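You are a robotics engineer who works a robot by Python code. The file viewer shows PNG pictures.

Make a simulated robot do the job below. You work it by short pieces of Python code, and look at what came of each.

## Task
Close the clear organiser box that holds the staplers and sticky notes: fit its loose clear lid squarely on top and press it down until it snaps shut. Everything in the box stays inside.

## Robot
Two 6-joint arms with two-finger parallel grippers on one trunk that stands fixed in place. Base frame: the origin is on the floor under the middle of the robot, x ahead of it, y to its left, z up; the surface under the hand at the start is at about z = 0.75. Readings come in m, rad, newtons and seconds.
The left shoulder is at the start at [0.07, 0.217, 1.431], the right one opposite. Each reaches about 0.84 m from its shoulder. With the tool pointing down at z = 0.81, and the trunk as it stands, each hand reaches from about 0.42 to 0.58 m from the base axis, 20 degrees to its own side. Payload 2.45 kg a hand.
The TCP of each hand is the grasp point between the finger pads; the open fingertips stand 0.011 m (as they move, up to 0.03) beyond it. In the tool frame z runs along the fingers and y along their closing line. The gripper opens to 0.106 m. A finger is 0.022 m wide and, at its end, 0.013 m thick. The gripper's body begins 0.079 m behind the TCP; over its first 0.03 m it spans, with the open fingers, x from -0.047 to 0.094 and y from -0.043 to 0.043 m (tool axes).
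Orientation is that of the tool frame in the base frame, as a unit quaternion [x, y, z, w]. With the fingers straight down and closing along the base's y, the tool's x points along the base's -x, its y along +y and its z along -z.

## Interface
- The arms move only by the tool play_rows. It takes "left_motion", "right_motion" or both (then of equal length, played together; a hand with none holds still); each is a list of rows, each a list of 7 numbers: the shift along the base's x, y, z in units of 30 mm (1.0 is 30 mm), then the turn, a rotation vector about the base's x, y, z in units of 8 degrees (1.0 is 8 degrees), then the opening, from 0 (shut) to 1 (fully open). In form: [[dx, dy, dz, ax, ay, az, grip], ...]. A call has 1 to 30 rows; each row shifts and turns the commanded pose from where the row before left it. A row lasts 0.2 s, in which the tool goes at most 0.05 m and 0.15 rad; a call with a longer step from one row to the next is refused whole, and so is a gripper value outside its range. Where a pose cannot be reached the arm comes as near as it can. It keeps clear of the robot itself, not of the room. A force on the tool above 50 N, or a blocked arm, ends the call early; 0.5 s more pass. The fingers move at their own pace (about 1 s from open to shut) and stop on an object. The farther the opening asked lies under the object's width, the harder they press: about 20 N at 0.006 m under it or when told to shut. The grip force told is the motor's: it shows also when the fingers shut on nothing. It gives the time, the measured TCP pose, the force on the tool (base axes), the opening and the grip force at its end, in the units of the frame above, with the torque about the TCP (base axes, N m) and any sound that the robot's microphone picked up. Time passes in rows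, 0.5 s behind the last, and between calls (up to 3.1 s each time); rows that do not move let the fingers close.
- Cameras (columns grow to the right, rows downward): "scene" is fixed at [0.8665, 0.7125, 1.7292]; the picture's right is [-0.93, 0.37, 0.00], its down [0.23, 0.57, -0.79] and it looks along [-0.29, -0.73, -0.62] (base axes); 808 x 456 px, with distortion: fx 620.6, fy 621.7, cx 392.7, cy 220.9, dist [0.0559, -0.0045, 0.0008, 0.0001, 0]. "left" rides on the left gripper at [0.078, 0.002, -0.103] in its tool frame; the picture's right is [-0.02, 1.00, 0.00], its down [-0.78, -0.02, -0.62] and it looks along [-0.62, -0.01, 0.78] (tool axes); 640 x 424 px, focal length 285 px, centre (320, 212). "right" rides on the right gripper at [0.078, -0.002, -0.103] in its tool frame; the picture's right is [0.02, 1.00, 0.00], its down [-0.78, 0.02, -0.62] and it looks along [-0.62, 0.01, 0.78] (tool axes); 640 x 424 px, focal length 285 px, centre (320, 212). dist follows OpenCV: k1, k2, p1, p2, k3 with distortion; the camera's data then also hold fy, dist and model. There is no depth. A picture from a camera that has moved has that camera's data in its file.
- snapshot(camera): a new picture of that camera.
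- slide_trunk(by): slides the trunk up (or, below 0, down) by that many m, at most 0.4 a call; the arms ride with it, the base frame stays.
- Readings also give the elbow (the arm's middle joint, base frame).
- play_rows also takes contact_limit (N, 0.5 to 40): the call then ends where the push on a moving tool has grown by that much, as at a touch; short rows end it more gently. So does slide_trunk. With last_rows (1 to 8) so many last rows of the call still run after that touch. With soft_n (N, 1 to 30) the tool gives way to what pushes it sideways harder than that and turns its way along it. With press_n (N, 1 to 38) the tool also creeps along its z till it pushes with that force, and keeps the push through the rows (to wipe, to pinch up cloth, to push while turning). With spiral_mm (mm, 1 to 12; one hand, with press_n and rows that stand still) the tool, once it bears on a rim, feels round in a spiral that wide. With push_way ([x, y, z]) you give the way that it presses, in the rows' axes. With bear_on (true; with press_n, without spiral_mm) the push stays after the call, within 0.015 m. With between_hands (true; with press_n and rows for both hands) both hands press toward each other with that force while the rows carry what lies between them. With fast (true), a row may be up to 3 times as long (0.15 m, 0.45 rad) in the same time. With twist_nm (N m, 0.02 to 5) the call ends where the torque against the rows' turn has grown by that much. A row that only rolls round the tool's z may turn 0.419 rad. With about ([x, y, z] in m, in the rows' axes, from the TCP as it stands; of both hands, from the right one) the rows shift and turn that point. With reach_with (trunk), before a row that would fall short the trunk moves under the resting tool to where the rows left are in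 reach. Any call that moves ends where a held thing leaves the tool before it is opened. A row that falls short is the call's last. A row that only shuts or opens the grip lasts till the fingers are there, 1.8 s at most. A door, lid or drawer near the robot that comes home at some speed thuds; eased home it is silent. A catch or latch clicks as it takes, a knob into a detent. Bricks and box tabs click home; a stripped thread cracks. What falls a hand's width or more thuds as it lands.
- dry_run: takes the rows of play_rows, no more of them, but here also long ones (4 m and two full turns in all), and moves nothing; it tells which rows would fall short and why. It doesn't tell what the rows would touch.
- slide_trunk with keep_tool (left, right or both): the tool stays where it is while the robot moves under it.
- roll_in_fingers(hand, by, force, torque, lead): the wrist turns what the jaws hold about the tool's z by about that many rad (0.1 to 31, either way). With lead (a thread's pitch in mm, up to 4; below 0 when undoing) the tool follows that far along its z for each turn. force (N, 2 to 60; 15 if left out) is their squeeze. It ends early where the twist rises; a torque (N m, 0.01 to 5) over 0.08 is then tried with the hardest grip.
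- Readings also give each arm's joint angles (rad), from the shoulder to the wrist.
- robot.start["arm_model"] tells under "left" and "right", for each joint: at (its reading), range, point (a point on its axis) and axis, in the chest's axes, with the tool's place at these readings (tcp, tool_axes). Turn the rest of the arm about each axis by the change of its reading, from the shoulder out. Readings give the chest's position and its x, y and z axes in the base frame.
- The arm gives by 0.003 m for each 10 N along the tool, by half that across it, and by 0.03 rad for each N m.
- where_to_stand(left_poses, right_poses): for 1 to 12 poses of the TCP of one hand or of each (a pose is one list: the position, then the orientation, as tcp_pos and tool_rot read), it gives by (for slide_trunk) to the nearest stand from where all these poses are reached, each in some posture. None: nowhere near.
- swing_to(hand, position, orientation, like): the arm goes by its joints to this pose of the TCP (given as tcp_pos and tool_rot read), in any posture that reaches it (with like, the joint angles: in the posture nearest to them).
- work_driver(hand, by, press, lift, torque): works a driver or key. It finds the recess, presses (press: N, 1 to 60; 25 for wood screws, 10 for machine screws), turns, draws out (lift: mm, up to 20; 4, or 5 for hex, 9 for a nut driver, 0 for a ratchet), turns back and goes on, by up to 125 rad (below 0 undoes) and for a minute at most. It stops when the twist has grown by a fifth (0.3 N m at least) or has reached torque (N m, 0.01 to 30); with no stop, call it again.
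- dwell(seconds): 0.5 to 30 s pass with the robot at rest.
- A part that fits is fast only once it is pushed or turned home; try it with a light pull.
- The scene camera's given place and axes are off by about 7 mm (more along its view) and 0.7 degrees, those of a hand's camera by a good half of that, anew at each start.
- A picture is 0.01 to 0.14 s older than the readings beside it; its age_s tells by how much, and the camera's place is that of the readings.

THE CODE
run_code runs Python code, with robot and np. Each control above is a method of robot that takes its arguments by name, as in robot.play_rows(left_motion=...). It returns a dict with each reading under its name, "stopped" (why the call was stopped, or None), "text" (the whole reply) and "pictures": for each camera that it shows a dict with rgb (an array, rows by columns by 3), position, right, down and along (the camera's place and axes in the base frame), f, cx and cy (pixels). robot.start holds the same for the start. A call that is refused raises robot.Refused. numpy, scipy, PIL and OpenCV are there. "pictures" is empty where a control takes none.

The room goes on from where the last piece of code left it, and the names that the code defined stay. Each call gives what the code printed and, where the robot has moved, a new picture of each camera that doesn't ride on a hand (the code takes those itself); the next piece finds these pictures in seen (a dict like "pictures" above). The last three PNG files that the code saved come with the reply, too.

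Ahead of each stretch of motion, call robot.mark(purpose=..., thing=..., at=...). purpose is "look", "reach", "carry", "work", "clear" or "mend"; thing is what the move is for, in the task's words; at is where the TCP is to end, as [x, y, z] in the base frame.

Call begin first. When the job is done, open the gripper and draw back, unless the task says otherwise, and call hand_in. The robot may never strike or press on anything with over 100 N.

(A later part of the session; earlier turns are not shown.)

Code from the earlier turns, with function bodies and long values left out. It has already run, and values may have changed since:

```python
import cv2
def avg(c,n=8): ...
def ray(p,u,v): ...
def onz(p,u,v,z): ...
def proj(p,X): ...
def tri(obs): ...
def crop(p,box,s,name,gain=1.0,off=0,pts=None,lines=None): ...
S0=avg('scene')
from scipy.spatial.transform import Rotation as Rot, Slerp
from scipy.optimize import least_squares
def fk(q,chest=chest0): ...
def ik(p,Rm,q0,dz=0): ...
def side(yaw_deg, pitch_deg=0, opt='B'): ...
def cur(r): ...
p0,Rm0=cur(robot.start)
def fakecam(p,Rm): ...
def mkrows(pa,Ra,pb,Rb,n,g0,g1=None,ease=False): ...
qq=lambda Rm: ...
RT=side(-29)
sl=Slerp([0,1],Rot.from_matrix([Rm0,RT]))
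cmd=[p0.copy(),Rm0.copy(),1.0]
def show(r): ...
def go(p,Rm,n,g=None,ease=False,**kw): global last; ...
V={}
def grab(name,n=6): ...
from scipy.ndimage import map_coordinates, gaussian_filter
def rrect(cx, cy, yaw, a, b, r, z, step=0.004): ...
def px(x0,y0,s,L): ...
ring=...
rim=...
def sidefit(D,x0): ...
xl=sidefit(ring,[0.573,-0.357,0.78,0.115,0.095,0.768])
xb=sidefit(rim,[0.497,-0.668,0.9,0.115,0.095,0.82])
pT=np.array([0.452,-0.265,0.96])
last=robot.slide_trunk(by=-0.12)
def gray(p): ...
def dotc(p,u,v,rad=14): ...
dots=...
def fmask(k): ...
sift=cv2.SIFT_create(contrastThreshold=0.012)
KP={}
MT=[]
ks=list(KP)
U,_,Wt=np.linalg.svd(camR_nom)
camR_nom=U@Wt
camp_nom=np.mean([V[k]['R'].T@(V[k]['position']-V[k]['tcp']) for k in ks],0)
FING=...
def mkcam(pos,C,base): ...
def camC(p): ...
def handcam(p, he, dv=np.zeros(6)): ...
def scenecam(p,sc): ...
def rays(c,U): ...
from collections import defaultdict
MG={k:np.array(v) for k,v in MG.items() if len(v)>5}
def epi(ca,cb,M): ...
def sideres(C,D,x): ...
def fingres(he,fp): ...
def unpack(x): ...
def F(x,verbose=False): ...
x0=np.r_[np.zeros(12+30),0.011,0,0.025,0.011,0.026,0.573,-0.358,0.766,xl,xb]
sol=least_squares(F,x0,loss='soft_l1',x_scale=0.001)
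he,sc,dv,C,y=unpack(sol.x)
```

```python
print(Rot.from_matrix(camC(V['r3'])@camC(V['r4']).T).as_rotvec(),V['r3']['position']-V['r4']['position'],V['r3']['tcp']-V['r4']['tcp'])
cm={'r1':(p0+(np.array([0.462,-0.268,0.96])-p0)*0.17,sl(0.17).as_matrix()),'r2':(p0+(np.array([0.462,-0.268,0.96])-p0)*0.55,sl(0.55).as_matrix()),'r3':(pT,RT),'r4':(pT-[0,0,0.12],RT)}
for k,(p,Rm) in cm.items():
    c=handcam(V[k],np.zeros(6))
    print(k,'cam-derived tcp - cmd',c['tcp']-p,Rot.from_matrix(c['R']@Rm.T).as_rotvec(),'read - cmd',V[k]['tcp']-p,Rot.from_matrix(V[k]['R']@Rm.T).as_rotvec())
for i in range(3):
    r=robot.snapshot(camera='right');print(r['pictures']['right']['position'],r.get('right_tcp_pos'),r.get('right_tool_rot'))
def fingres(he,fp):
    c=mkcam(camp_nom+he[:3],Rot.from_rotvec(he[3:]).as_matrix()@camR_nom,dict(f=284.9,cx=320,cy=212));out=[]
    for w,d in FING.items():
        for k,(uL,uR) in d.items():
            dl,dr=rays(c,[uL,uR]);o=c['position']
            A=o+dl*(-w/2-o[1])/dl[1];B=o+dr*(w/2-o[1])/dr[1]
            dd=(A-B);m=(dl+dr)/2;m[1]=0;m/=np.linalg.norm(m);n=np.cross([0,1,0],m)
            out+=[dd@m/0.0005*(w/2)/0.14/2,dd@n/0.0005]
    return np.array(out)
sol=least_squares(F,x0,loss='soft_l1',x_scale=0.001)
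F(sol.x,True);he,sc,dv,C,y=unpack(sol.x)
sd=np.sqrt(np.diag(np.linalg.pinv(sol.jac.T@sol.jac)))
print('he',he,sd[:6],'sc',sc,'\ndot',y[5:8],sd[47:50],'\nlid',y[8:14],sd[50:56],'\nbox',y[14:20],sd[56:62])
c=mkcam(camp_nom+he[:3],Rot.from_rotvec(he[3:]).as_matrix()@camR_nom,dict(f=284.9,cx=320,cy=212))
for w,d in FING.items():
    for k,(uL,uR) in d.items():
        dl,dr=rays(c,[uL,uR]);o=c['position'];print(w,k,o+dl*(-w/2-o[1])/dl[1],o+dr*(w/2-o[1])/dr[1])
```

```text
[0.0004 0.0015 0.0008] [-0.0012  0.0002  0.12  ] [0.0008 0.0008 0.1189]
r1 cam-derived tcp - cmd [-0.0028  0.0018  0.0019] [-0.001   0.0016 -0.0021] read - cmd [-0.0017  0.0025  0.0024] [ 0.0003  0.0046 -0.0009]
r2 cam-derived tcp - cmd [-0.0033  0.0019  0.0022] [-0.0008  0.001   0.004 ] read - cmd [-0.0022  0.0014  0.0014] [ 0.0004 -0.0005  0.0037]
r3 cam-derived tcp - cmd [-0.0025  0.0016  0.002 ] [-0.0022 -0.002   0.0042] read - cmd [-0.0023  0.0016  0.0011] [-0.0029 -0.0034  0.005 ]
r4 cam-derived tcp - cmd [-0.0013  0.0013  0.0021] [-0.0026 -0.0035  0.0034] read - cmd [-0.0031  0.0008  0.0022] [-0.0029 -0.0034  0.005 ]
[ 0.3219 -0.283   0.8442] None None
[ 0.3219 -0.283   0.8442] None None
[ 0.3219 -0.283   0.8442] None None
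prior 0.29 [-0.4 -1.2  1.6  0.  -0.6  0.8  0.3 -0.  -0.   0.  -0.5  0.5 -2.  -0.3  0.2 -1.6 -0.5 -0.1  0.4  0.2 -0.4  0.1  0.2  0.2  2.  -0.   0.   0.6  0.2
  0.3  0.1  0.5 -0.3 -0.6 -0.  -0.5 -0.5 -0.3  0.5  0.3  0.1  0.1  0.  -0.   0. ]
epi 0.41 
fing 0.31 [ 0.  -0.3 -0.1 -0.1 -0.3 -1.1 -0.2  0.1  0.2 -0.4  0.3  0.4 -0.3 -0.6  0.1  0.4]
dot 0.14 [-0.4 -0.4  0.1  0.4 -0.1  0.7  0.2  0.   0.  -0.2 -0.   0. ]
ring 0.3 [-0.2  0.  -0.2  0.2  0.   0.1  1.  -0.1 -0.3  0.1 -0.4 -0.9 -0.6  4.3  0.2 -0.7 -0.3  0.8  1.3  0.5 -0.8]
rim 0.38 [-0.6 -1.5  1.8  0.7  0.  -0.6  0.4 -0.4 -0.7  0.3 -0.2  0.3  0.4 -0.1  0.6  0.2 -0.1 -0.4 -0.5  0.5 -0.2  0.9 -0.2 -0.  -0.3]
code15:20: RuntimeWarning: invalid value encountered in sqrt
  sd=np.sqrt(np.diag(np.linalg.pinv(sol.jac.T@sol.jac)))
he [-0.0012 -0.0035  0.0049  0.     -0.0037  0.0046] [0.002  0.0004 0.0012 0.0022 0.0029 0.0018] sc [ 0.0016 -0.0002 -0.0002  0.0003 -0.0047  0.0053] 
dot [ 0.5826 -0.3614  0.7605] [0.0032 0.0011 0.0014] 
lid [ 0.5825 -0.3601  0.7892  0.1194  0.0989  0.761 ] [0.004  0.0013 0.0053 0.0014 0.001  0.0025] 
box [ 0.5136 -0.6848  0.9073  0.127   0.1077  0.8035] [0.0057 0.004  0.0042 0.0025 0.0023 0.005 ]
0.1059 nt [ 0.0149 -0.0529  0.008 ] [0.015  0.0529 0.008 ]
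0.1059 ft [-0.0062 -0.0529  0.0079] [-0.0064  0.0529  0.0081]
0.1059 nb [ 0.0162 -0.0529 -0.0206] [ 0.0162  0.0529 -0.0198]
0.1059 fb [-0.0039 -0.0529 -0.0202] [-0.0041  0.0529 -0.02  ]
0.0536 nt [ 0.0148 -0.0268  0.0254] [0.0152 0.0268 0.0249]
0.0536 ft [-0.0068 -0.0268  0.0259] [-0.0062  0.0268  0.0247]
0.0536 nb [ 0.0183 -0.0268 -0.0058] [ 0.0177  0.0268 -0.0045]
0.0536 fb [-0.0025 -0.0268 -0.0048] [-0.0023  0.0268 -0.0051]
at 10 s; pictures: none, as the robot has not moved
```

```python
h1=tri([(C['s0'],404,268),(C['r1'],372,12)]);h2=tri([(C['s0'],381,307),(C['r1'],414,103)]);print(h1,h2)
if max(h1[0][2],h2[0][2])<0.68:
    last=robot.slide_trunk(by=-0.085); show(last); cmd[0]=cmd[0]+[0,0,-0.085]; grab('r5')
    crop(V['r5'],(0,0,640,424),2,'a.png',1.6,10)
    crop(V['r5'],(260,0,420,240),5,'b.png',2.0,10)
```

```text
(array([ 0.3594, -0.4987,  0.5277]), [array([0.1, 0. ]), array([-0.2,  0.3])]) (array([ 0.4754, -0.3863,  0.5234]), [array([-1. , -0.4]), array([ 1.3, -1.1])])
stopped None | p [ 0.4488 -0.2648  0.7571] F [0.4, 0.3, 0.1] T [-0.03, -0.03, 0.01] w 0.0536 gf 0.2 q [-0.37, -0.152, 0.0, 1.426, -2.44, -0.723, 0.845]
at 11 s; pictures: scene, a.png, b.png
```

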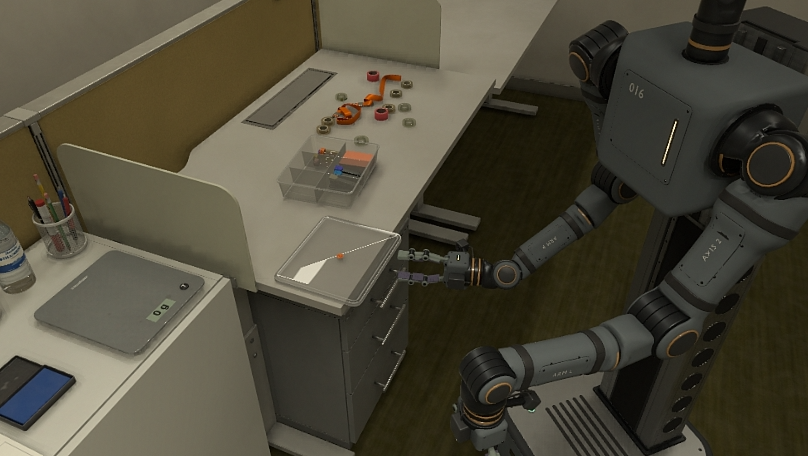

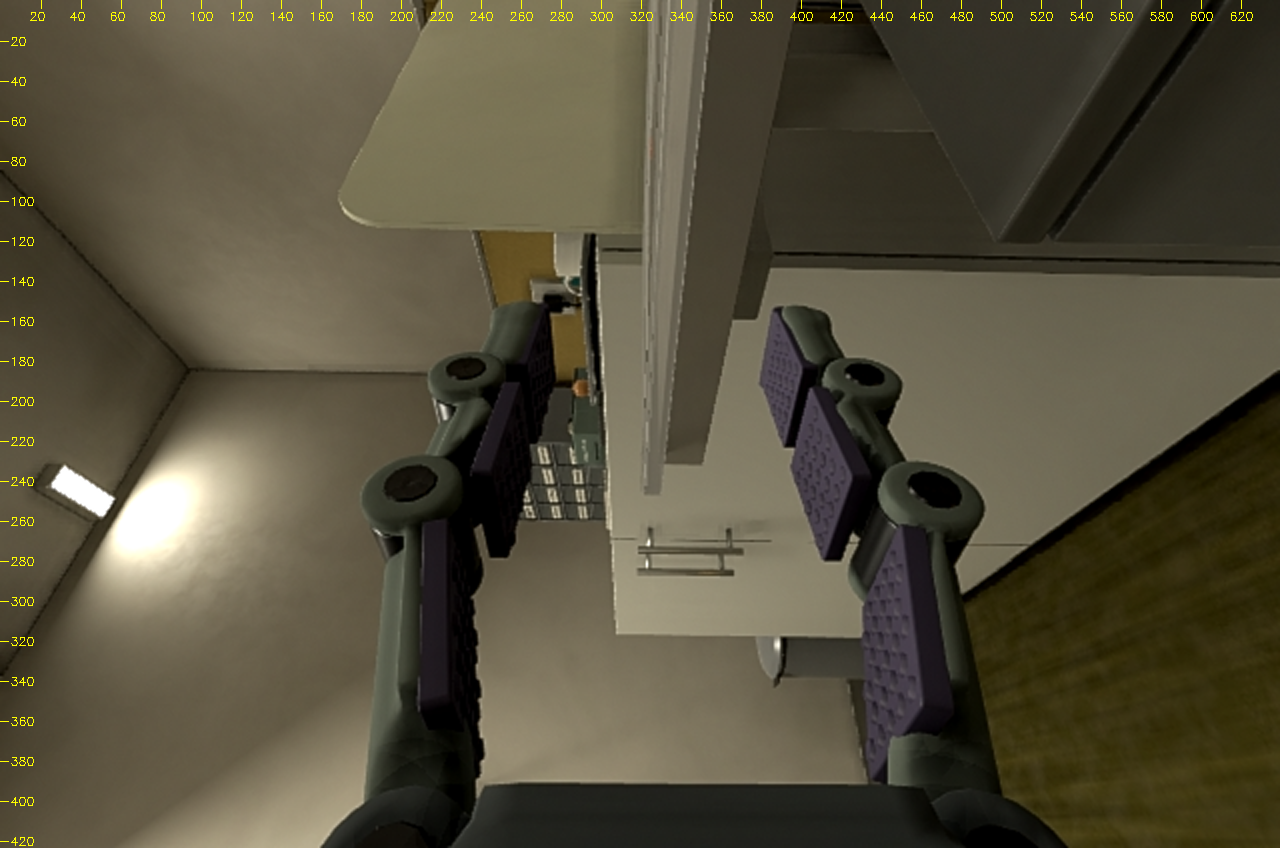

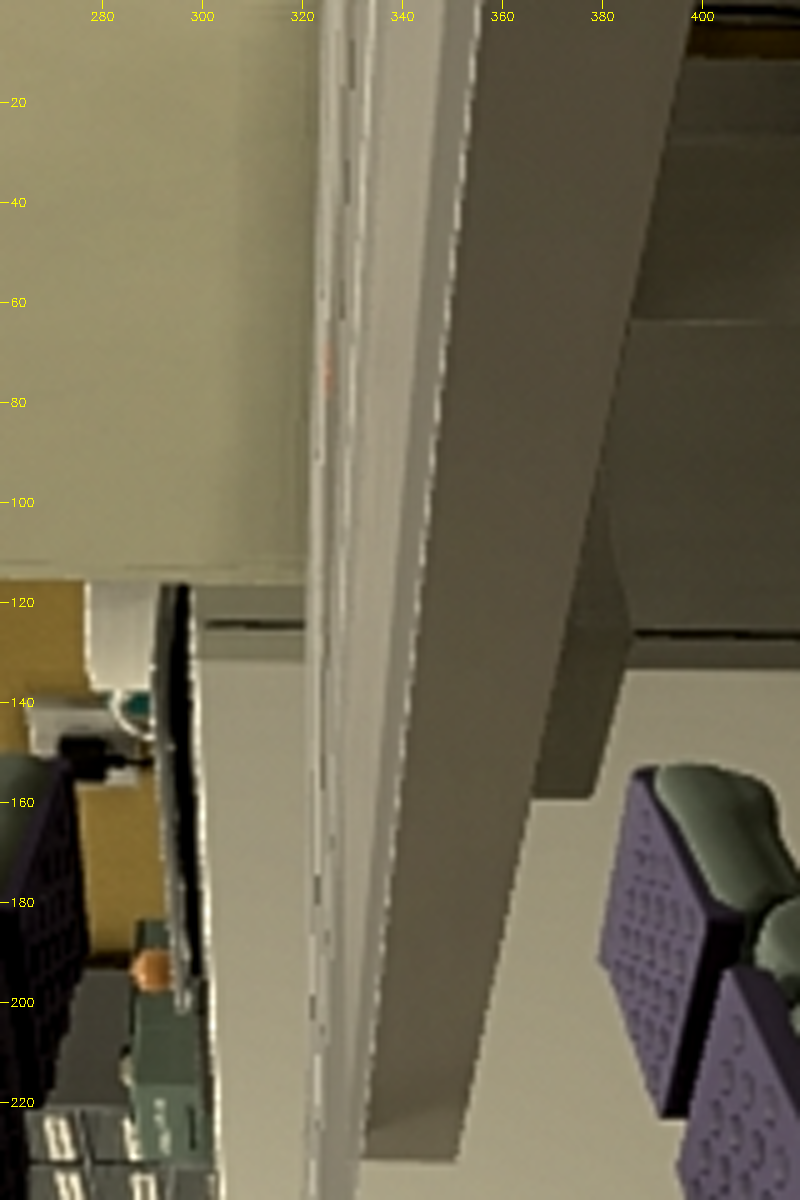

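```python
ks=['r0','r1','r2','r3','r4','r5']
_fm=fmask
k='r5'
g=cv2.resize(np.clip(gray(V[k])*1.5,0,255).astype(np.uint8),None,fx=2,fy=2,interpolation=cv2.INTER_CUBIC)
kp,de=sift.detectAndCompute(g,cv2.resize(fmask(k),None,fx=2,fy=2)); KP[k]=(np.array([q.pt for q in kp])/2-0.375,de)
for a in ['r3','r4']:
    b='r5';L=[];seenp=set()
    for m,m2 in cv2.BFMatcher().knnMatch(KP[a][1],KP[b][1],k=2):
        if m.distance<0.72*m2.distance:
            ua,ub=KP[a][0][m.queryIdx],KP[b][0][m.trainIdx]
            if tuple(ua.round()) in seenp: continue
            X,res=tri([(V[a],*ua),(V[b],*ub)])
            if np.abs(res).max()<4 and (X-V[a]['position'])@V[a]['along']>0.15: L.append(np.r_[ua,ub]);seenp.add(tuple(ua.round()))
    MG[(a,b)]=np.array(L);print(len(L))
# profiles across the near edge
import matplotlib
matplotlib.use('Agg');import matplotlib.pyplot as plt
fig,ax=plt.subplots(4,2,figsize=(14,11))
for i,v in enumerate([5,40,90,140]):
    ax[i,0].plot(np.arange(310,410),gray(V['r5'])[v,310:410],'.-');ax[i,0].set_title(f'r5 v={v}');ax[i,0].grid()
    u0=int(500-v*0.5);ax[i,1].plot(np.arange(u0,u0+90),gray(V['r4'])[v,u0:u0+90],'.-');ax[i,1].set_title(f'r4 v={v}');ax[i,1].grid()
plt.tight_layout();plt.savefig('a.png',dpi=90)
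crop(V['r3'],(450,0,640,260),4,'b.png',1.8,10)
```

```text
57
104
Traceback (most recent call last):
  File "code17", line 17, in <module>
    import matplotlib
ModuleNotFoundError: No module named 'matplotlib'
at 11 s; pictures: none, as the robot has not moved
```

```python
crop(V['r3'],(450,0,640,260),4,'b.png',1.8,10)
crop(V['r5'],(312,0,402,70),12,'a.png',2.2,20)
crop(V['r4'],(485,0,585,70),12,'c.png',2.2,20)
```

```text
at 11 s; pictures: b.png, a.png, c.png
```

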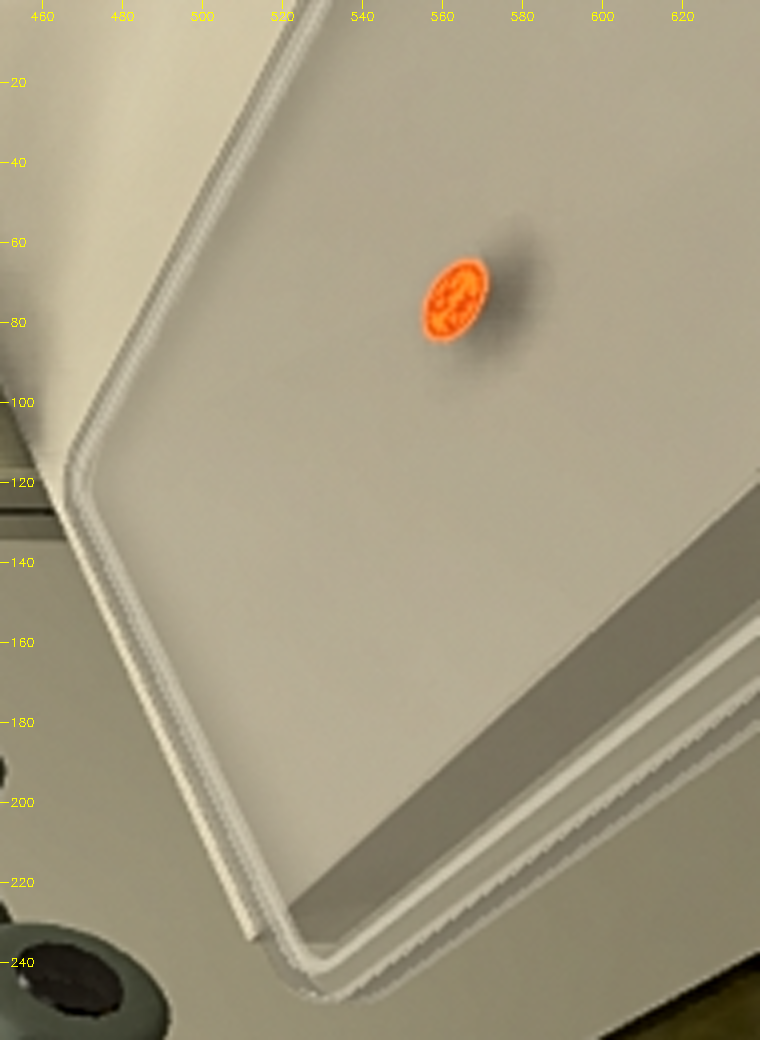

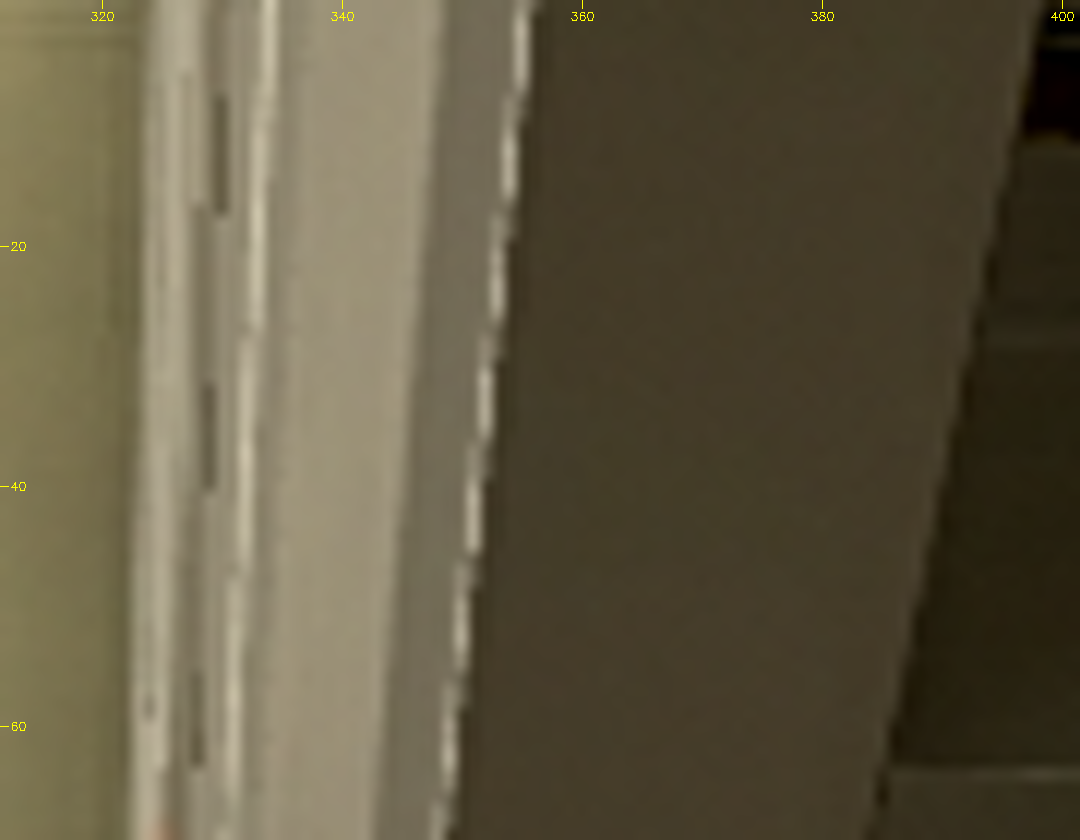

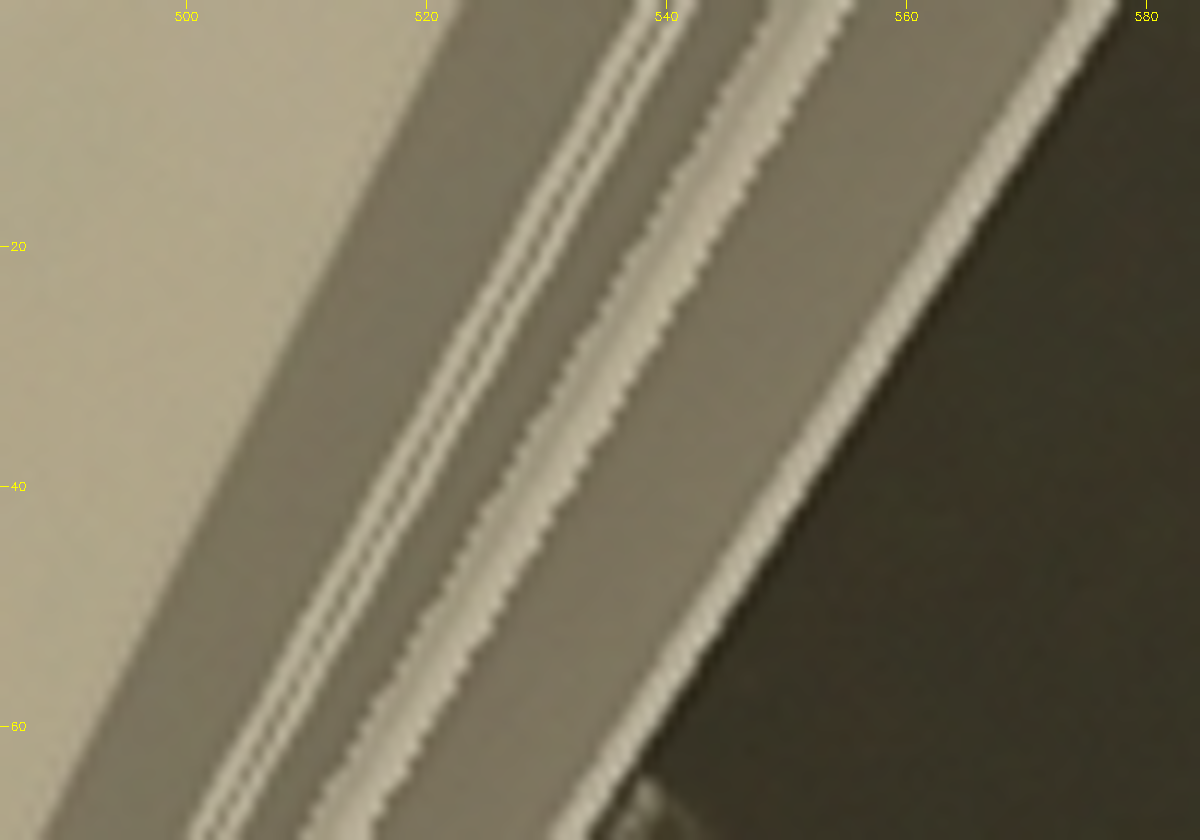

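```python
def extract(c,P3,T3,kind,rad=2.5,sig=0.9,mask=None,thr=1.5,N3=None):
    G=gray(c);H,W=G.shape;z=(P3-c['position'])@c['along']
    U=proj(c,P3);U2=proj(c,P3+T3*0.001);t=U2-U;t/=np.linalg.norm(t,axis=1)[:,None];n=np.c_[t[:,1],-t[:,0]]
    if N3 is not None: n*=np.sign(((proj(c,P3+N3*0.001)-U)*n).sum(1))[:,None]
    s=np.arange(-8,8.01,0.25);out=[]
    for i in range(len(U)):
        u,v=U[i]
        if z[i]<0.03 or not(5<u<W-5 and 5<v<H-5): continue
        if mask is not None and mask[int(v),int(u)]==0: continue
        pr=np.mean([map_coordinates(G,[v+s*n[i,1]+k*t[i,1],u+s*n[i,0]+k*t[i,0]],order=1,mode='nearest') for k in(-1.5,-.5,.5,1.5)],0)
        from scipy.ndimage import gaussian_filter1d as gf
        if kind=='ridge': r=-gf(pr,sig*4,order=2)*16*sig*sig
        elif kind=='edge': r=np.abs(gf(pr,sig*4,order=1))*4*sig
        elif kind=='up': r=gf(pr,sig*4,order=1)*4*sig
        elif kind=='down': r=-gf(pr,sig*4,order=1)*4*sig
        w=np.where(np.abs(s)<=rad)[0];j=w[np.argmax(r[w])]
        if j in(w[0],w[-1]) or r[j]<thr: continue
        d=s[j]+0.25*0.5*(r[j-1]-r[j+1])/(r[j-1]-2*r[j]+r[j+1])
        out.append((i,*(U[i]+d*n[i]),*n[i]))
    return np.array(out).reshape(-1,5)
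def tang(N): return np.c_[-N[:,1],N[:,0],N[:,2]*0]
def curves(y):
    L=y[:7];B=y[7:14];dsk=y[14:17]
    cu={}
    cu['bead']=rrect(*L);cu['rim']=rrect(*B)
    off=y[17]
    cu['skirt']=rrect(L[0],L[1],L[2],L[3]+off,L[4]+off,L[5]+off,dsk[2])
    e=np.array([np.cos(dsk[1]),np.sin(dsk[1]),0]);n=np.array([-e[1],e[0],0])
    t=np.linspace(-0.45,0.11,90);cu['desk']=(np.array([0.52,-0.31,dsk[2]])+dsk[0]*n+t[:,None]*e,np.tile(n,(90,1)),np.ones(90,int))
    return cu
# manual seeds for skirt & desk edge
seed={'skirt':{'r5':[(355.7,5),(349.2,65),(339.5,150)],'r4':[(577.3,0),(533.5,69.5),(491,136)],'r3':[(639,183),(545,249)],'r2':[(522.5,95),(516,140),(508,190)]},
      'desk':{'r5':[(348.3,0),(342.5,68)],'r4':[(522.8,0),(487.7,69.5),(433,178)],'r3':[(639,120),(522,226)],'r2':[(482,55),(476,150)],'r0':[(248,0),(300,57),(405,176)]}}
def lineres(c,A,B,L):
    # distance in px of points to the projected 3D line
    nrm=np.cross(A-c['position'],B-c['position']);nrm/=np.linalg.norm(nrm)
    return np.array([ray(c,*q)@nrm for q in L])*c['f']
OBS=[]
def F2(x,verbose=False,useseed=False):
    he,sc,dv,C,y=unpack(x);cu=curves(y);dot=np.r_[y[0],y[1],y[18]]+np.r_[y[19:21],0]
    dq=np.array([dv[k] for k in ks])
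    parts=dict(prior=np.r_[he[:3]/0.004,he[3:]/0.007,sc[:3]/0.006,sc[3:]/0.01,(dq[:,:3]/0.0008).ravel(),(dq[:,3:]/0.002).ravel(),y[19:21]/0.001,(y[5]-0.011)/0.003,(y[12]-0.013)/0.003],
      epi=np.concatenate([epi(C[a],C[b],M) for (a,b),M in MG.items()])/0.6,
      fing=fingres(he,None),
      dot=np.concatenate([proj(C[k],dot)[0]-u for k,u in dots.items()])/0.3)
    if useseed:
        o=[]
        for nm,d in seed.items():
            Pq=cu[nm][0][cu[nm][2]==1]
            for v,L in d.items(): o+=list(lineres(C[v],Pq[0],Pq[-1],L)/0.7)
        parts['seed']=np.array(o)
        parts['ring']=sideres(C,ring,y[[0,1,2,3,4,6]])/0.7;parts['rim']=sideres(C,rim,y[[7,8,9,10,11,13]])/0.7
    for v,nm,O,sg in OBS:
        parts[v+nm]=((proj(C[v],cu[nm][0][O[:,0].astype(int)])-O[:,1:3])*O[:,3:5]).sum(1)/sg
    if verbose:
        for k,v in parts.items(): print(k,len(v),np.round(np.median(np.abs(v)),2),np.round(v,1) if k in('prior','dot','seed') else '')
    return np.concatenate(list(parts.values()))
x1=np.r_[sol.x[:42],np.zeros(6),0.5825,-0.3601,0.789,0.1194,0.0989,0.011,0.761, 0.5136,-0.6848,0.9073,0.127,0.1077,0.013,0.8035, 0,0.77,0.749,0.006,0.759,0,0]
sol2=least_squares(F2,x1,loss='soft_l1',x_scale=0.001,kwargs=dict(useseed=True))
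def rep(s):
    he,sc,dv,C,y=unpack(s.x);sd=np.sqrt(np.abs(np.diag(np.linalg.pinv(s.jac.T@s.jac))));o=12+6*len(ks)
    print('he',he,sd[:6],'\nsc',sc,'\nlid',y[:7],sd[o:o+7],'\nbox',y[7:14],sd[o+7:o+14],'\nrest',y[14:],sd[o+14:])
    return he,sc,dv,C,y
F2(sol2.x,True,True);he,sc,dv,C,y=rep(sol2)
cu=curves(y)
def ov(v,box,s,name,cu,gain=1.8,off=10,cam=None):
    c=C[v] if cam is None else cam;ls=[]
    for (nm,q),col in zip(cu.items(),[(255,0,0),(0,0,255),(0,255,0),(255,0,255),(0,255,255)]):
        ok=((q[0]-c['position'])@c['along'])>0.03;Uq=proj(c,q[0])
        for i in range(0,len(Uq)-1,2):
            if ok[i] and ok[i+1]: ls.append((Uq[i:i+2],col))
    crop(c,box,s,name,gain,off,lines=ls)
ov('s0',(265,125,415,315),6,'a.png',cu)
ov('r2',(200,0,540,280),4,'b.png',cu)
```

```text
prior 52 0.26 [-0.8 -0.9  1.3 -0.1 -0.4  0.5  0.3 -0.  -0.1  0.1 -0.6  0.6 -1.9 -0.5  0.3  0.4  0.2 -0.5  1.4  0.1 -0.   0.3  0.5 -0.2 -1.1 -0.  -0.1  0.2 -0.3
  0.5 -1.5 -0.4  0.1  0.1  0.2  0.3  0.5  0.   0.  -0.4  0.  -0.2  0.3  0.4  0.2  0.  -0.2 -0.3  0.1 -1.1  0.   0. ]
epi 517 0.29 
fing 16 0.25 
dot 12 0.19 [-0.2 -0.4  0.2  0.3 -0.   0.8  0.2  0.2 -0.  -0.3 -0.   0. ]
seed 23 0.26 [ 0.8  0.2 -1.3 -0.3  0.  -0.1  0.4 -0.3 -0.   0.3  0.  -0.1  0.1  0.3  0.1 -0.4  0.  -0.8  0.9  0.2 -0.  -0.9  0.4]
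ring 21 0.47 
rim 25 0.37 
he [-0.0032 -0.0037  0.0053 -0.0007 -0.003   0.0035] [0.0018 0.0004 0.0012 0.0023 0.0029 0.0019] 
sc [ 0.0019 -0.0001 -0.0005  0.0012 -0.006   0.0064] 
lid [ 0.5852 -0.3594  0.7882  0.1198  0.0993  0.011   0.7596] [0.0027 0.0012 0.0044 0.0009 0.0007 0.003  0.0014] 
box [ 0.5159 -0.6845  0.9087  0.1271  0.1075  0.013   0.8029] [0.0056 0.0041 0.0043 0.0026 0.0024 0.003  0.0051] 
rest [-0.008   0.7826  0.7504  0.0088  0.7591  0.0001 -0.0011] [0.0013 0.0037 0.0009 0.0008 0.001  0.0009 0.0006]
at 11 s; pictures: a.png, b.png
```

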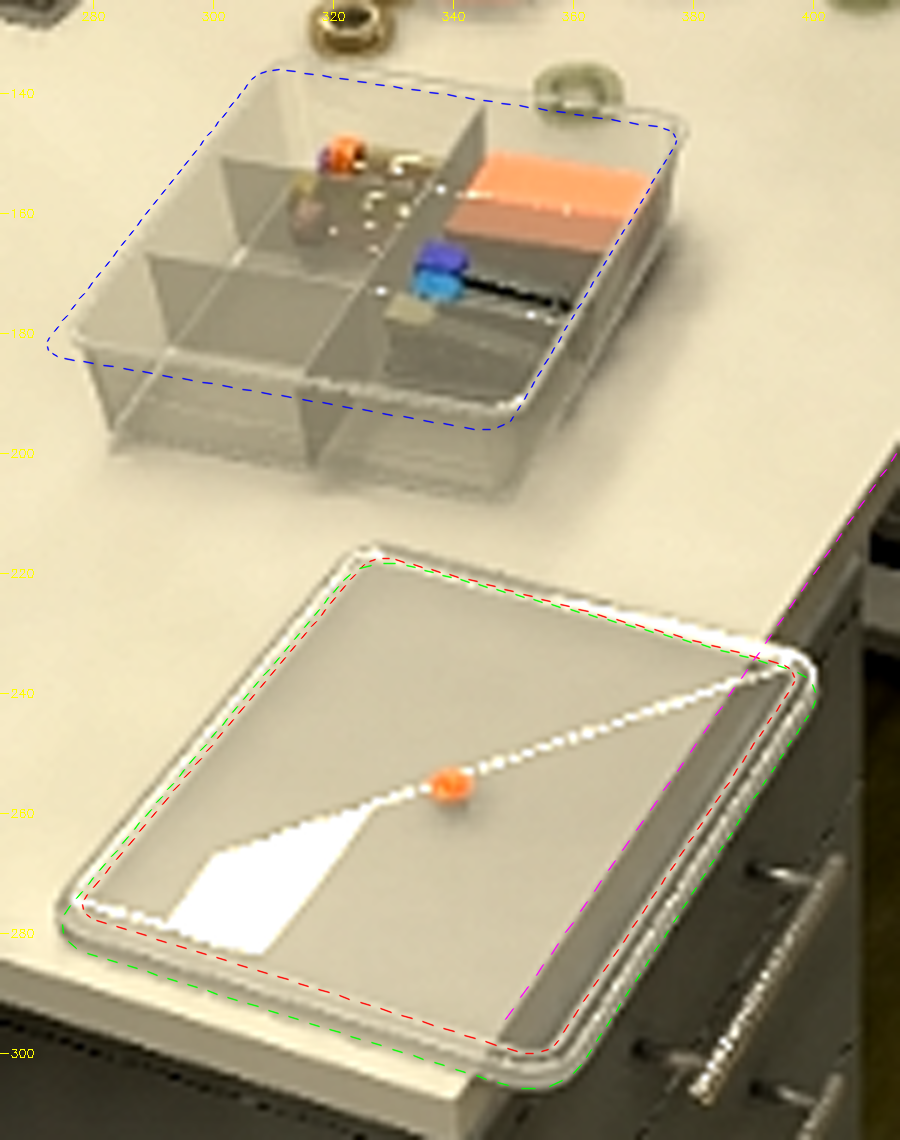

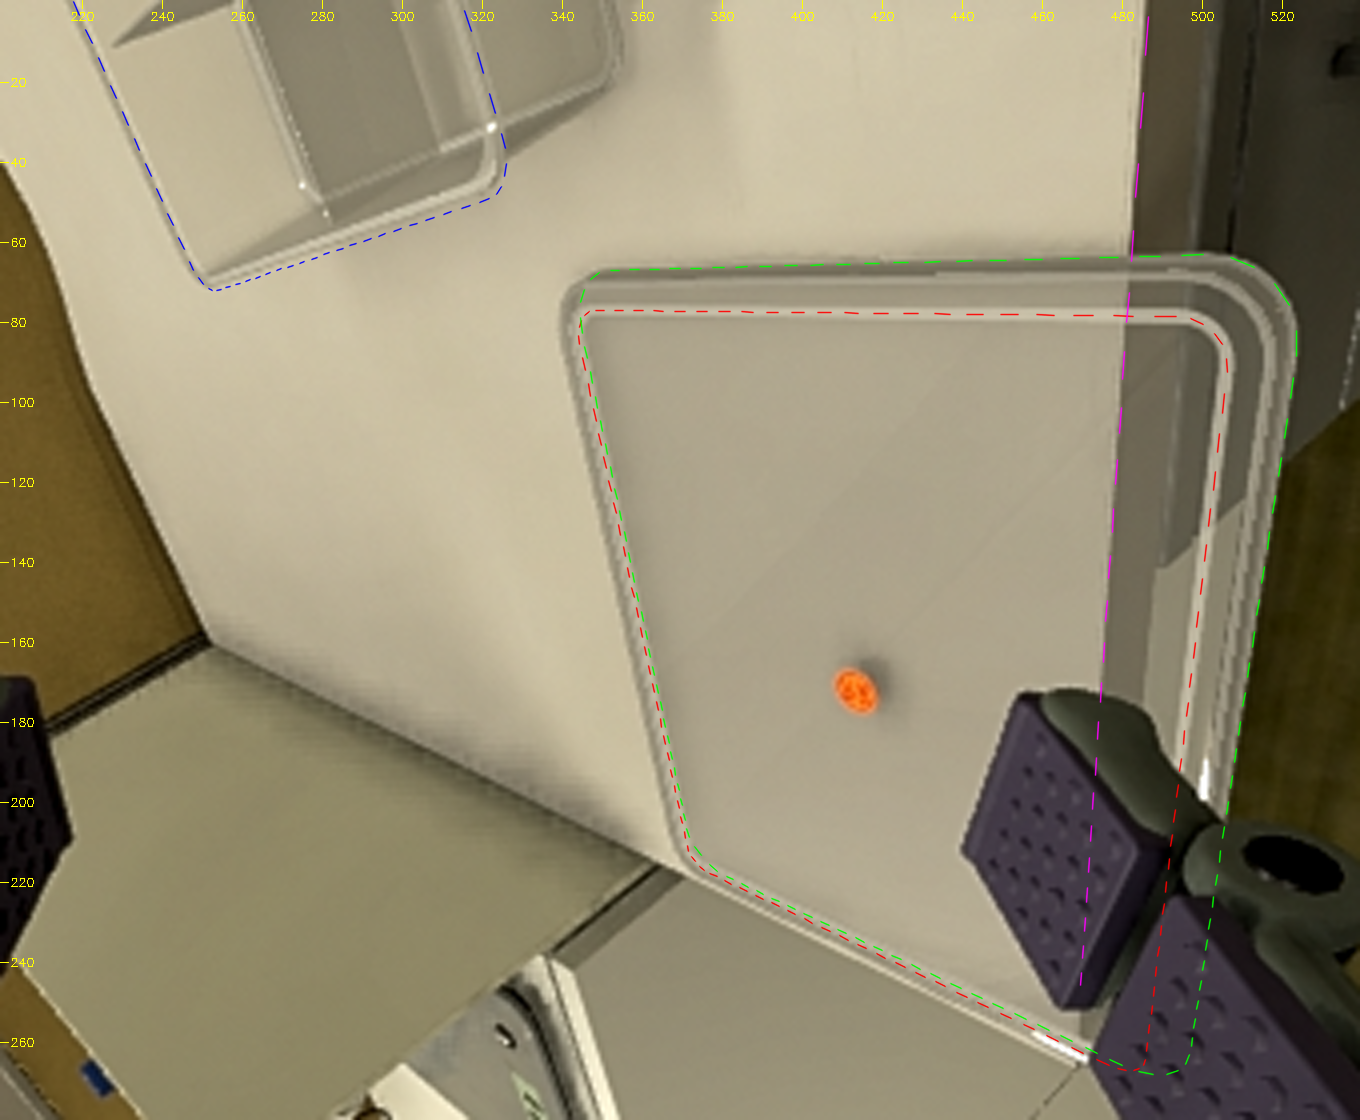

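```python
rim['s0']={0:px(265,125,9,[(200,522),(450,565),(700,612)]),1:px(265,125,9,[(975,280),(900,405),(820,540)]),2:px(265,125,9,[(500,100),(700,135),(950,168)]),3:px(265,125,9,[(380,135),(250,305),(140,450)])}
rim['r2']={0:px(200,0,4,[(260,266),(450,193)]),1:px(200,0,4,[(460,40),(487,120)]),3:px(200,0,4,[(100,40),(185,235)])}
OBS=[]
sol2=least_squares(F2,sol2.x,loss='soft_l1',x_scale=0.001,kwargs=dict(useseed=True));he,sc,dv,C,y=rep(sol2)
for it in range(2):
    cu=curves(y);OBS=[]
    def add(v,nm,kind,sides,sg,**kw):
        Pq,Nq,sid=cu[nm];O=extract(C[v],Pq,tang(Nq),kind,mask=None if v=='s0' else fmask(v),N3=Nq,**kw)
        O=O[np.isin(sid[O[:,0].astype(int)],sides)]
        if len(O): OBS.append((v,nm,O,sg))
    al=list(range(8))
    for v in['r0','r1','r2']:
        add(v,'bead','ridge',[1,2,5],0.8,rad=2);add(v,'rim','ridge',al,1.0,rad=2,thr=1.0);add(v,'skirt','edge',[1,2,5],0.8,rad=1.5);add(v,'desk','down',[1],0.8,rad=2)
    add('r3','bead','ridge',[1,4],0.8,rad=2)
    for v in['r3','r4','r5']: add(v,'skirt','down',[1],0.8,rad=2);add(v,'desk','down',[1],0.8,rad=2)
    add('r4','bead','ridge',[1],0.8,rad=3,sig=2.0,thr=0.5)
    add('s0','rim','ridge',[0,1,4],0.8,rad=1.5,thr=1.0,sig=0.8);add('s0','desk','down',[1],0.8,rad=2);add('s0','skirt','down',[0,1,4],0.8,rad=1.5)
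    sol3=least_squares(F2,sol2.x if it==0 else sol3.x,loss='soft_l1',x_scale=0.001,kwargs=dict(useseed=True));he,sc,dv,C,y=rep(sol3)
F2(sol3.x,True,True)
cu=curves(y)
ov('s0',(265,125,415,315),6,'a.png',cu)
ov('r1',(50,0,500,310),3,'b.png',cu)
ov('r4',(360,0,640,270),4,'c.png',cu)
```

```text
he [-0.0039 -0.0037  0.0051 -0.0004 -0.0024  0.0026] [0.0018 0.0004 0.0012 0.0021 0.0027 0.0019] 
sc [ 0.0033 -0.0017 -0.0004  0.0018 -0.0072  0.0039] 
lid [ 0.5855 -0.359   0.7887  0.1197  0.0993  0.011   0.7597] [0.0025 0.0012 0.0043 0.0008 0.0007 0.003  0.0013] 
box [ 0.5089 -0.6786  0.9099  0.1233  0.1038  0.013   0.8104] [0.0025 0.0015 0.0038 0.0007 0.0007 0.003  0.0015] 
rest [-0.0079  0.7838  0.7503  0.0088  0.7591  0.0002 -0.0011] [0.0012 0.0036 0.0009 0.0008 0.0009 0.0009 0.0006]
he [-0.0046 -0.0039  0.0052 -0.0013 -0.0015  0.0017] [0.0014 0.0003 0.001  0.0016 0.0019 0.0014] 
sc [ 0.0052 -0.0051  0.0025  0.0056 -0.0053  0.0046] 
lid [ 0.5861 -0.3591  0.7884  0.1195  0.0995  0.0101  0.7586] [0.0019 0.001  0.0021 0.0006 0.0005 0.0005 0.0008] 
box [ 0.5093 -0.6791  0.9081  0.1232  0.1029  0.0137  0.8089] [0.0019 0.0012 0.002  0.0005 0.0006 0.0009 0.0009] 
rest [-0.0076  0.7875  0.7503  0.0094  0.7585  0.0002 -0.0008] [0.001  0.0019 0.0008 0.0002 0.0008 0.0005 0.0004]
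he [-0.0052 -0.0039  0.0053 -0.0007 -0.0017  0.0011] [0.0014 0.0003 0.001  0.0015 0.0019 0.0014] 
sc [ 0.0055 -0.0057  0.0026  0.0062 -0.0045  0.0053] 
lid [ 0.5867 -0.3591  0.7891  0.1193  0.0996  0.0099  0.7585] [0.0019 0.001  0.0021 0.0005 0.0005 0.0005 0.0007] 
box [ 0.5096 -0.6785  0.9082  0.1231  0.1022  0.0144  0.8088] [0.0019 0.0012 0.002  0.0005 0.0005 0.0008 0.0009] 
rest [-0.0079  0.7881  0.7502  0.0093  0.7586  0.0003 -0.0006] [0.001  0.0019 0.0008 0.0002 0.0008 0.0005 0.0004]
prior 52 0.39 [-1.3 -1.   1.3 -0.1 -0.2  0.2  0.9 -1.   0.4  0.6 -0.5  0.5 -1.2 -0.8 -0.3  0.3  0.2 -0.1  0.7  1.   0.2  0.5  0.6  0.1 -1.2 -0.2 -0.3  0.2 -0.6
  0.4 -0.6 -0.1  0.1 -0.2  0.2  0.5 -0.6 -0.4 -0.5 -0.4  0.3 -0.   0.2  0.7  0.3  0.1  0.1 -0.1  0.3 -0.6 -0.4  0.5]
epi 517 0.29 
fing 16 0.29 
dot 12 0.36 [ 0.1  0.3  0.4  0.6 -0.1  0.8  0.6  0.1  0.2 -0.4 -0.4 -0.1]
seed 23 0.21 [ 0.2 -0.1 -1.4 -0.2  0.2  0.2  0.2 -0.4 -0.2  0.2 -0.1  0.3  0.3 -0.1 -0.2 -0.5  0.2 -0.2  0.4  0.2 -0.7 -1.4  0.6]
ring 21 0.65 
rim 43 0.82 
r0bead 47 0.2 
r0rim 142 0.08 
r0skirt 51 0.36 
r0desk 50 0.05 
r1bead 44 0.22 
r1rim 171 0.13 
r1skirt 51 0.24 
r1desk 40 0.05 
r2bead 64 0.15 
r2rim 75 0.06 
r2skirt 67 0.14 
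r2desk 23 0.1 
r3bead 31 0.19 
r3skirt 22 0.14 
r3desk 17 0.07 
r4skirt 25 0.06 
r4desk 17 0.06 
r5skirt 39 0.16 
r5desk 28 0.17 
r4bead 23 0.17 
s0rim 96 0.28 
s0desk 89 0.04 
s0skirt 61 0.11
at 11 s; pictures: a.png, b.png, c.png
```

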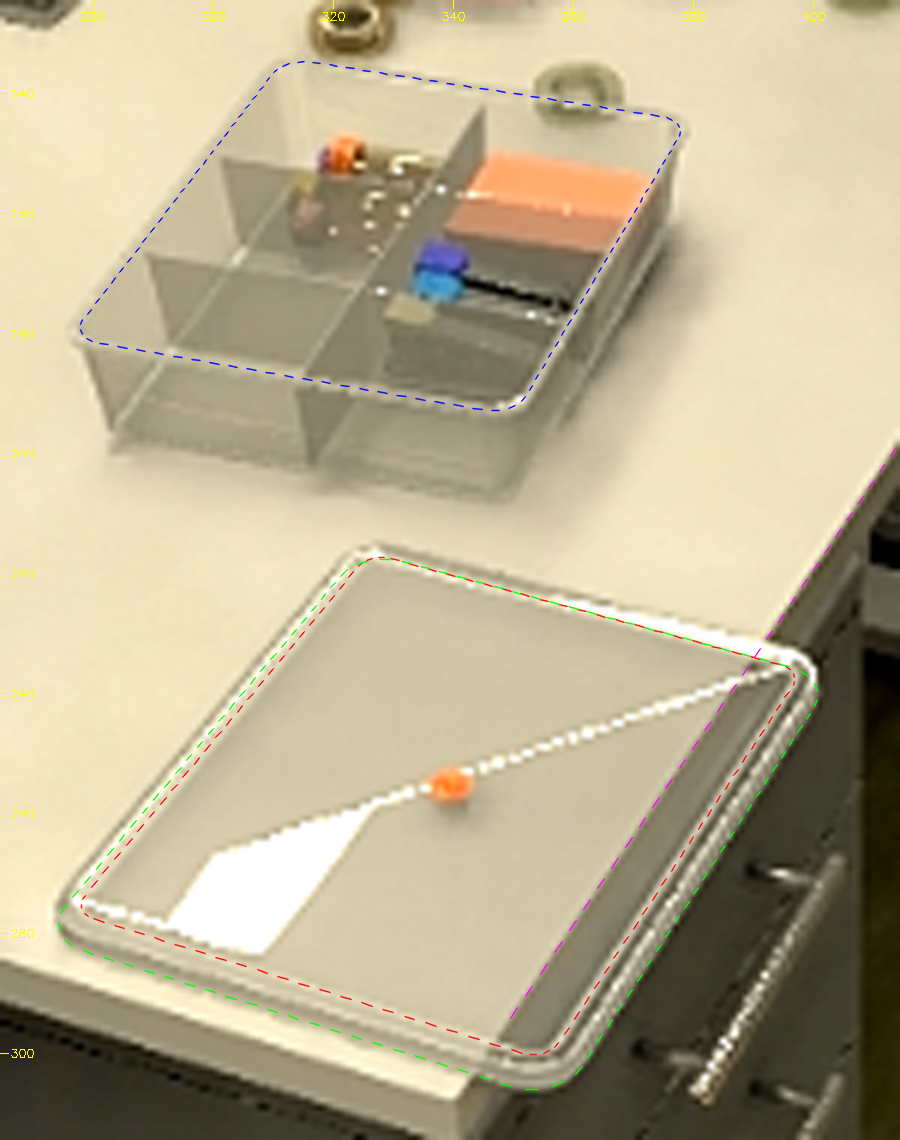

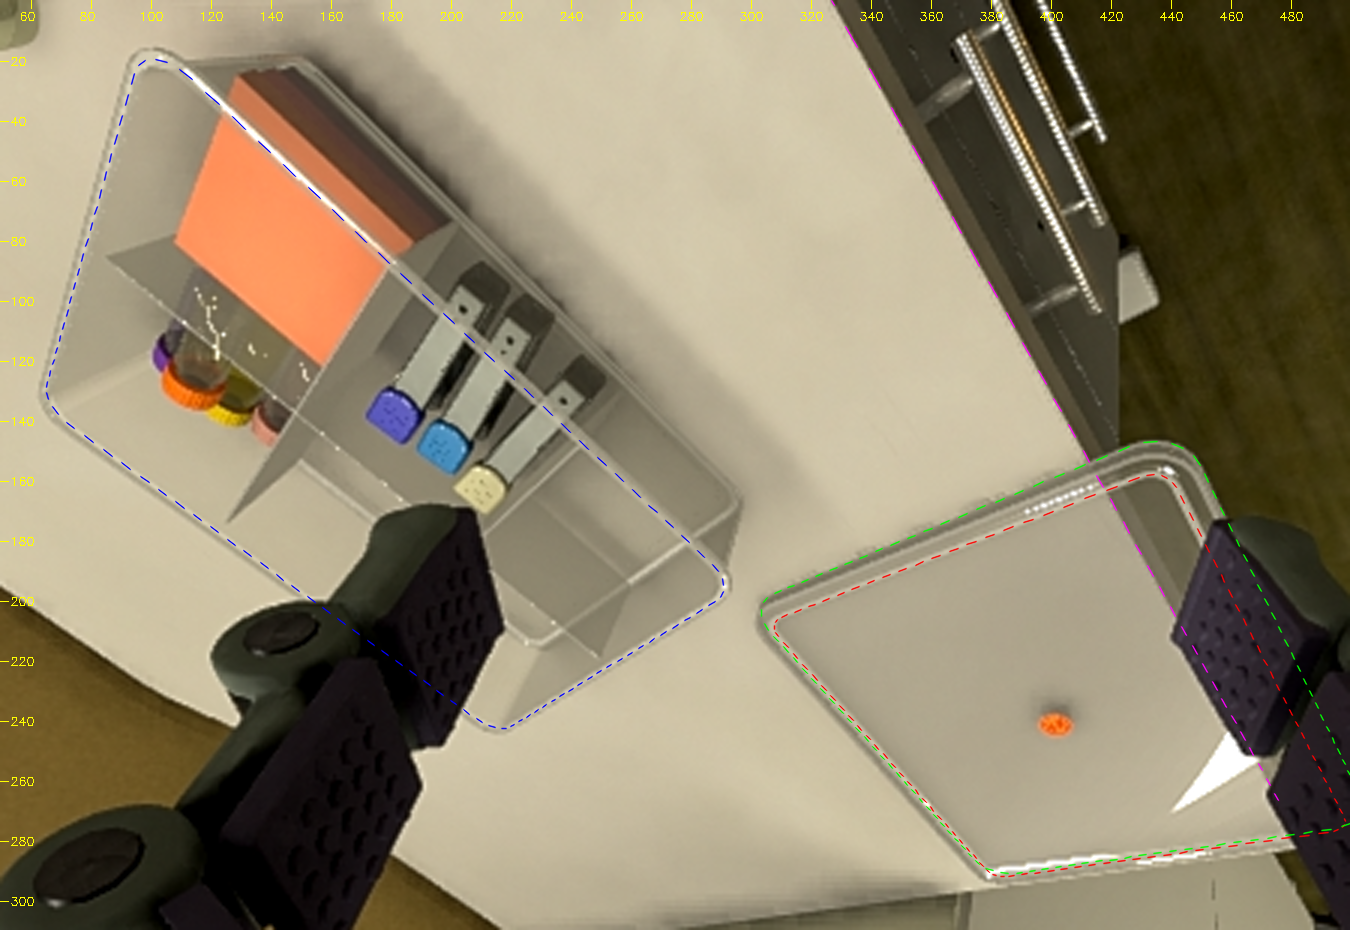

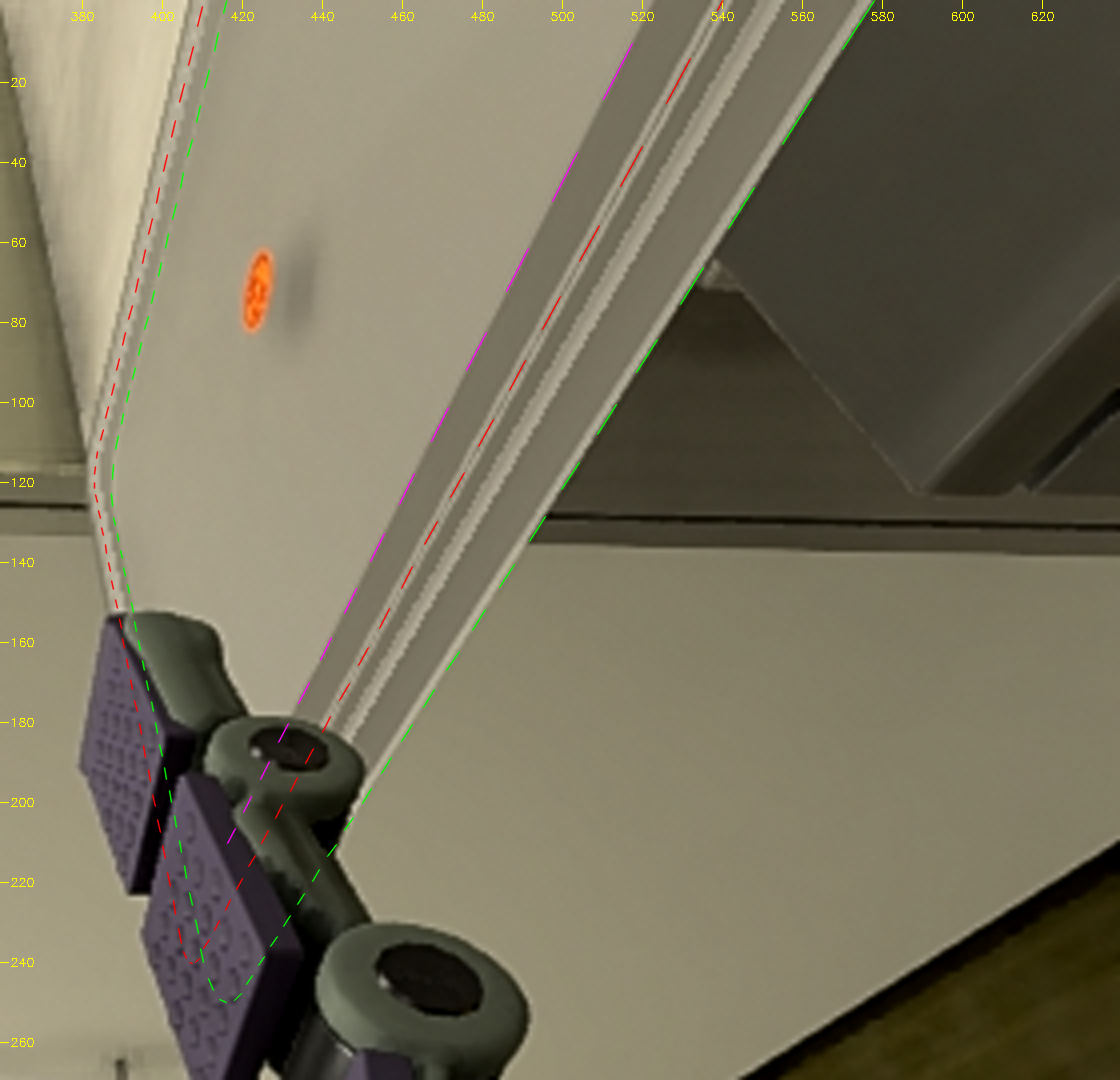

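```python
yfit=y.copy();heF=he.copy();scF=sc.copy()
print(C['r5']['tcp'],Rot.from_matrix(C['r5']['R']@RT.T).as_rotvec(),cmd[0])
cmd[0]=C['r5']['tcp'].copy()
ly=yfit[2];e_l=np.array([np.cos(ly),np.sin(ly),0]);n_l=np.array([-e_l[1],e_l[0],0])
edge=np.r_[yfit[:2],0.7566]+(yfit[4]+yfit[17])*n_l
pG=edge-0.0108*RT[:,2];print(edge,pG)
robot.mark(purpose='reach',thing='clear lid',at=list(pG))
rows=mkrows(cmd[0],RT,pG,RT,5,0.5,0.3,ease=True)
print(robot.dry_run(right_motion=rows)['text'])
go(pG,RT,5,0.3,ease=True); grab('r6')
crop(V['r6'],(240,60,440,280),5,'a.png',2.0,10)
```

```text
[ 0.4495 -0.2639  0.7577] [-0.0021 -0.0031  0.0042] [ 0.452 -0.265  0.755]
[ 0.5093 -0.2823  0.7566] [ 0.4999 -0.2771  0.7566]
every row is in reach
stopped None | p [ 0.4998 -0.2787  0.7557] F [0.4, 0.3, -0.7] T [0.0, -0.01, -0.03] w 0.0319 gf 0.1 q [-0.218, -0.103, 0.0, 1.309, -2.358, -0.707, 0.801]
  > right joints allow a turn about the tool's z of: [2.094, -3.665]
at 13 s; pictures: scene, a.png
```

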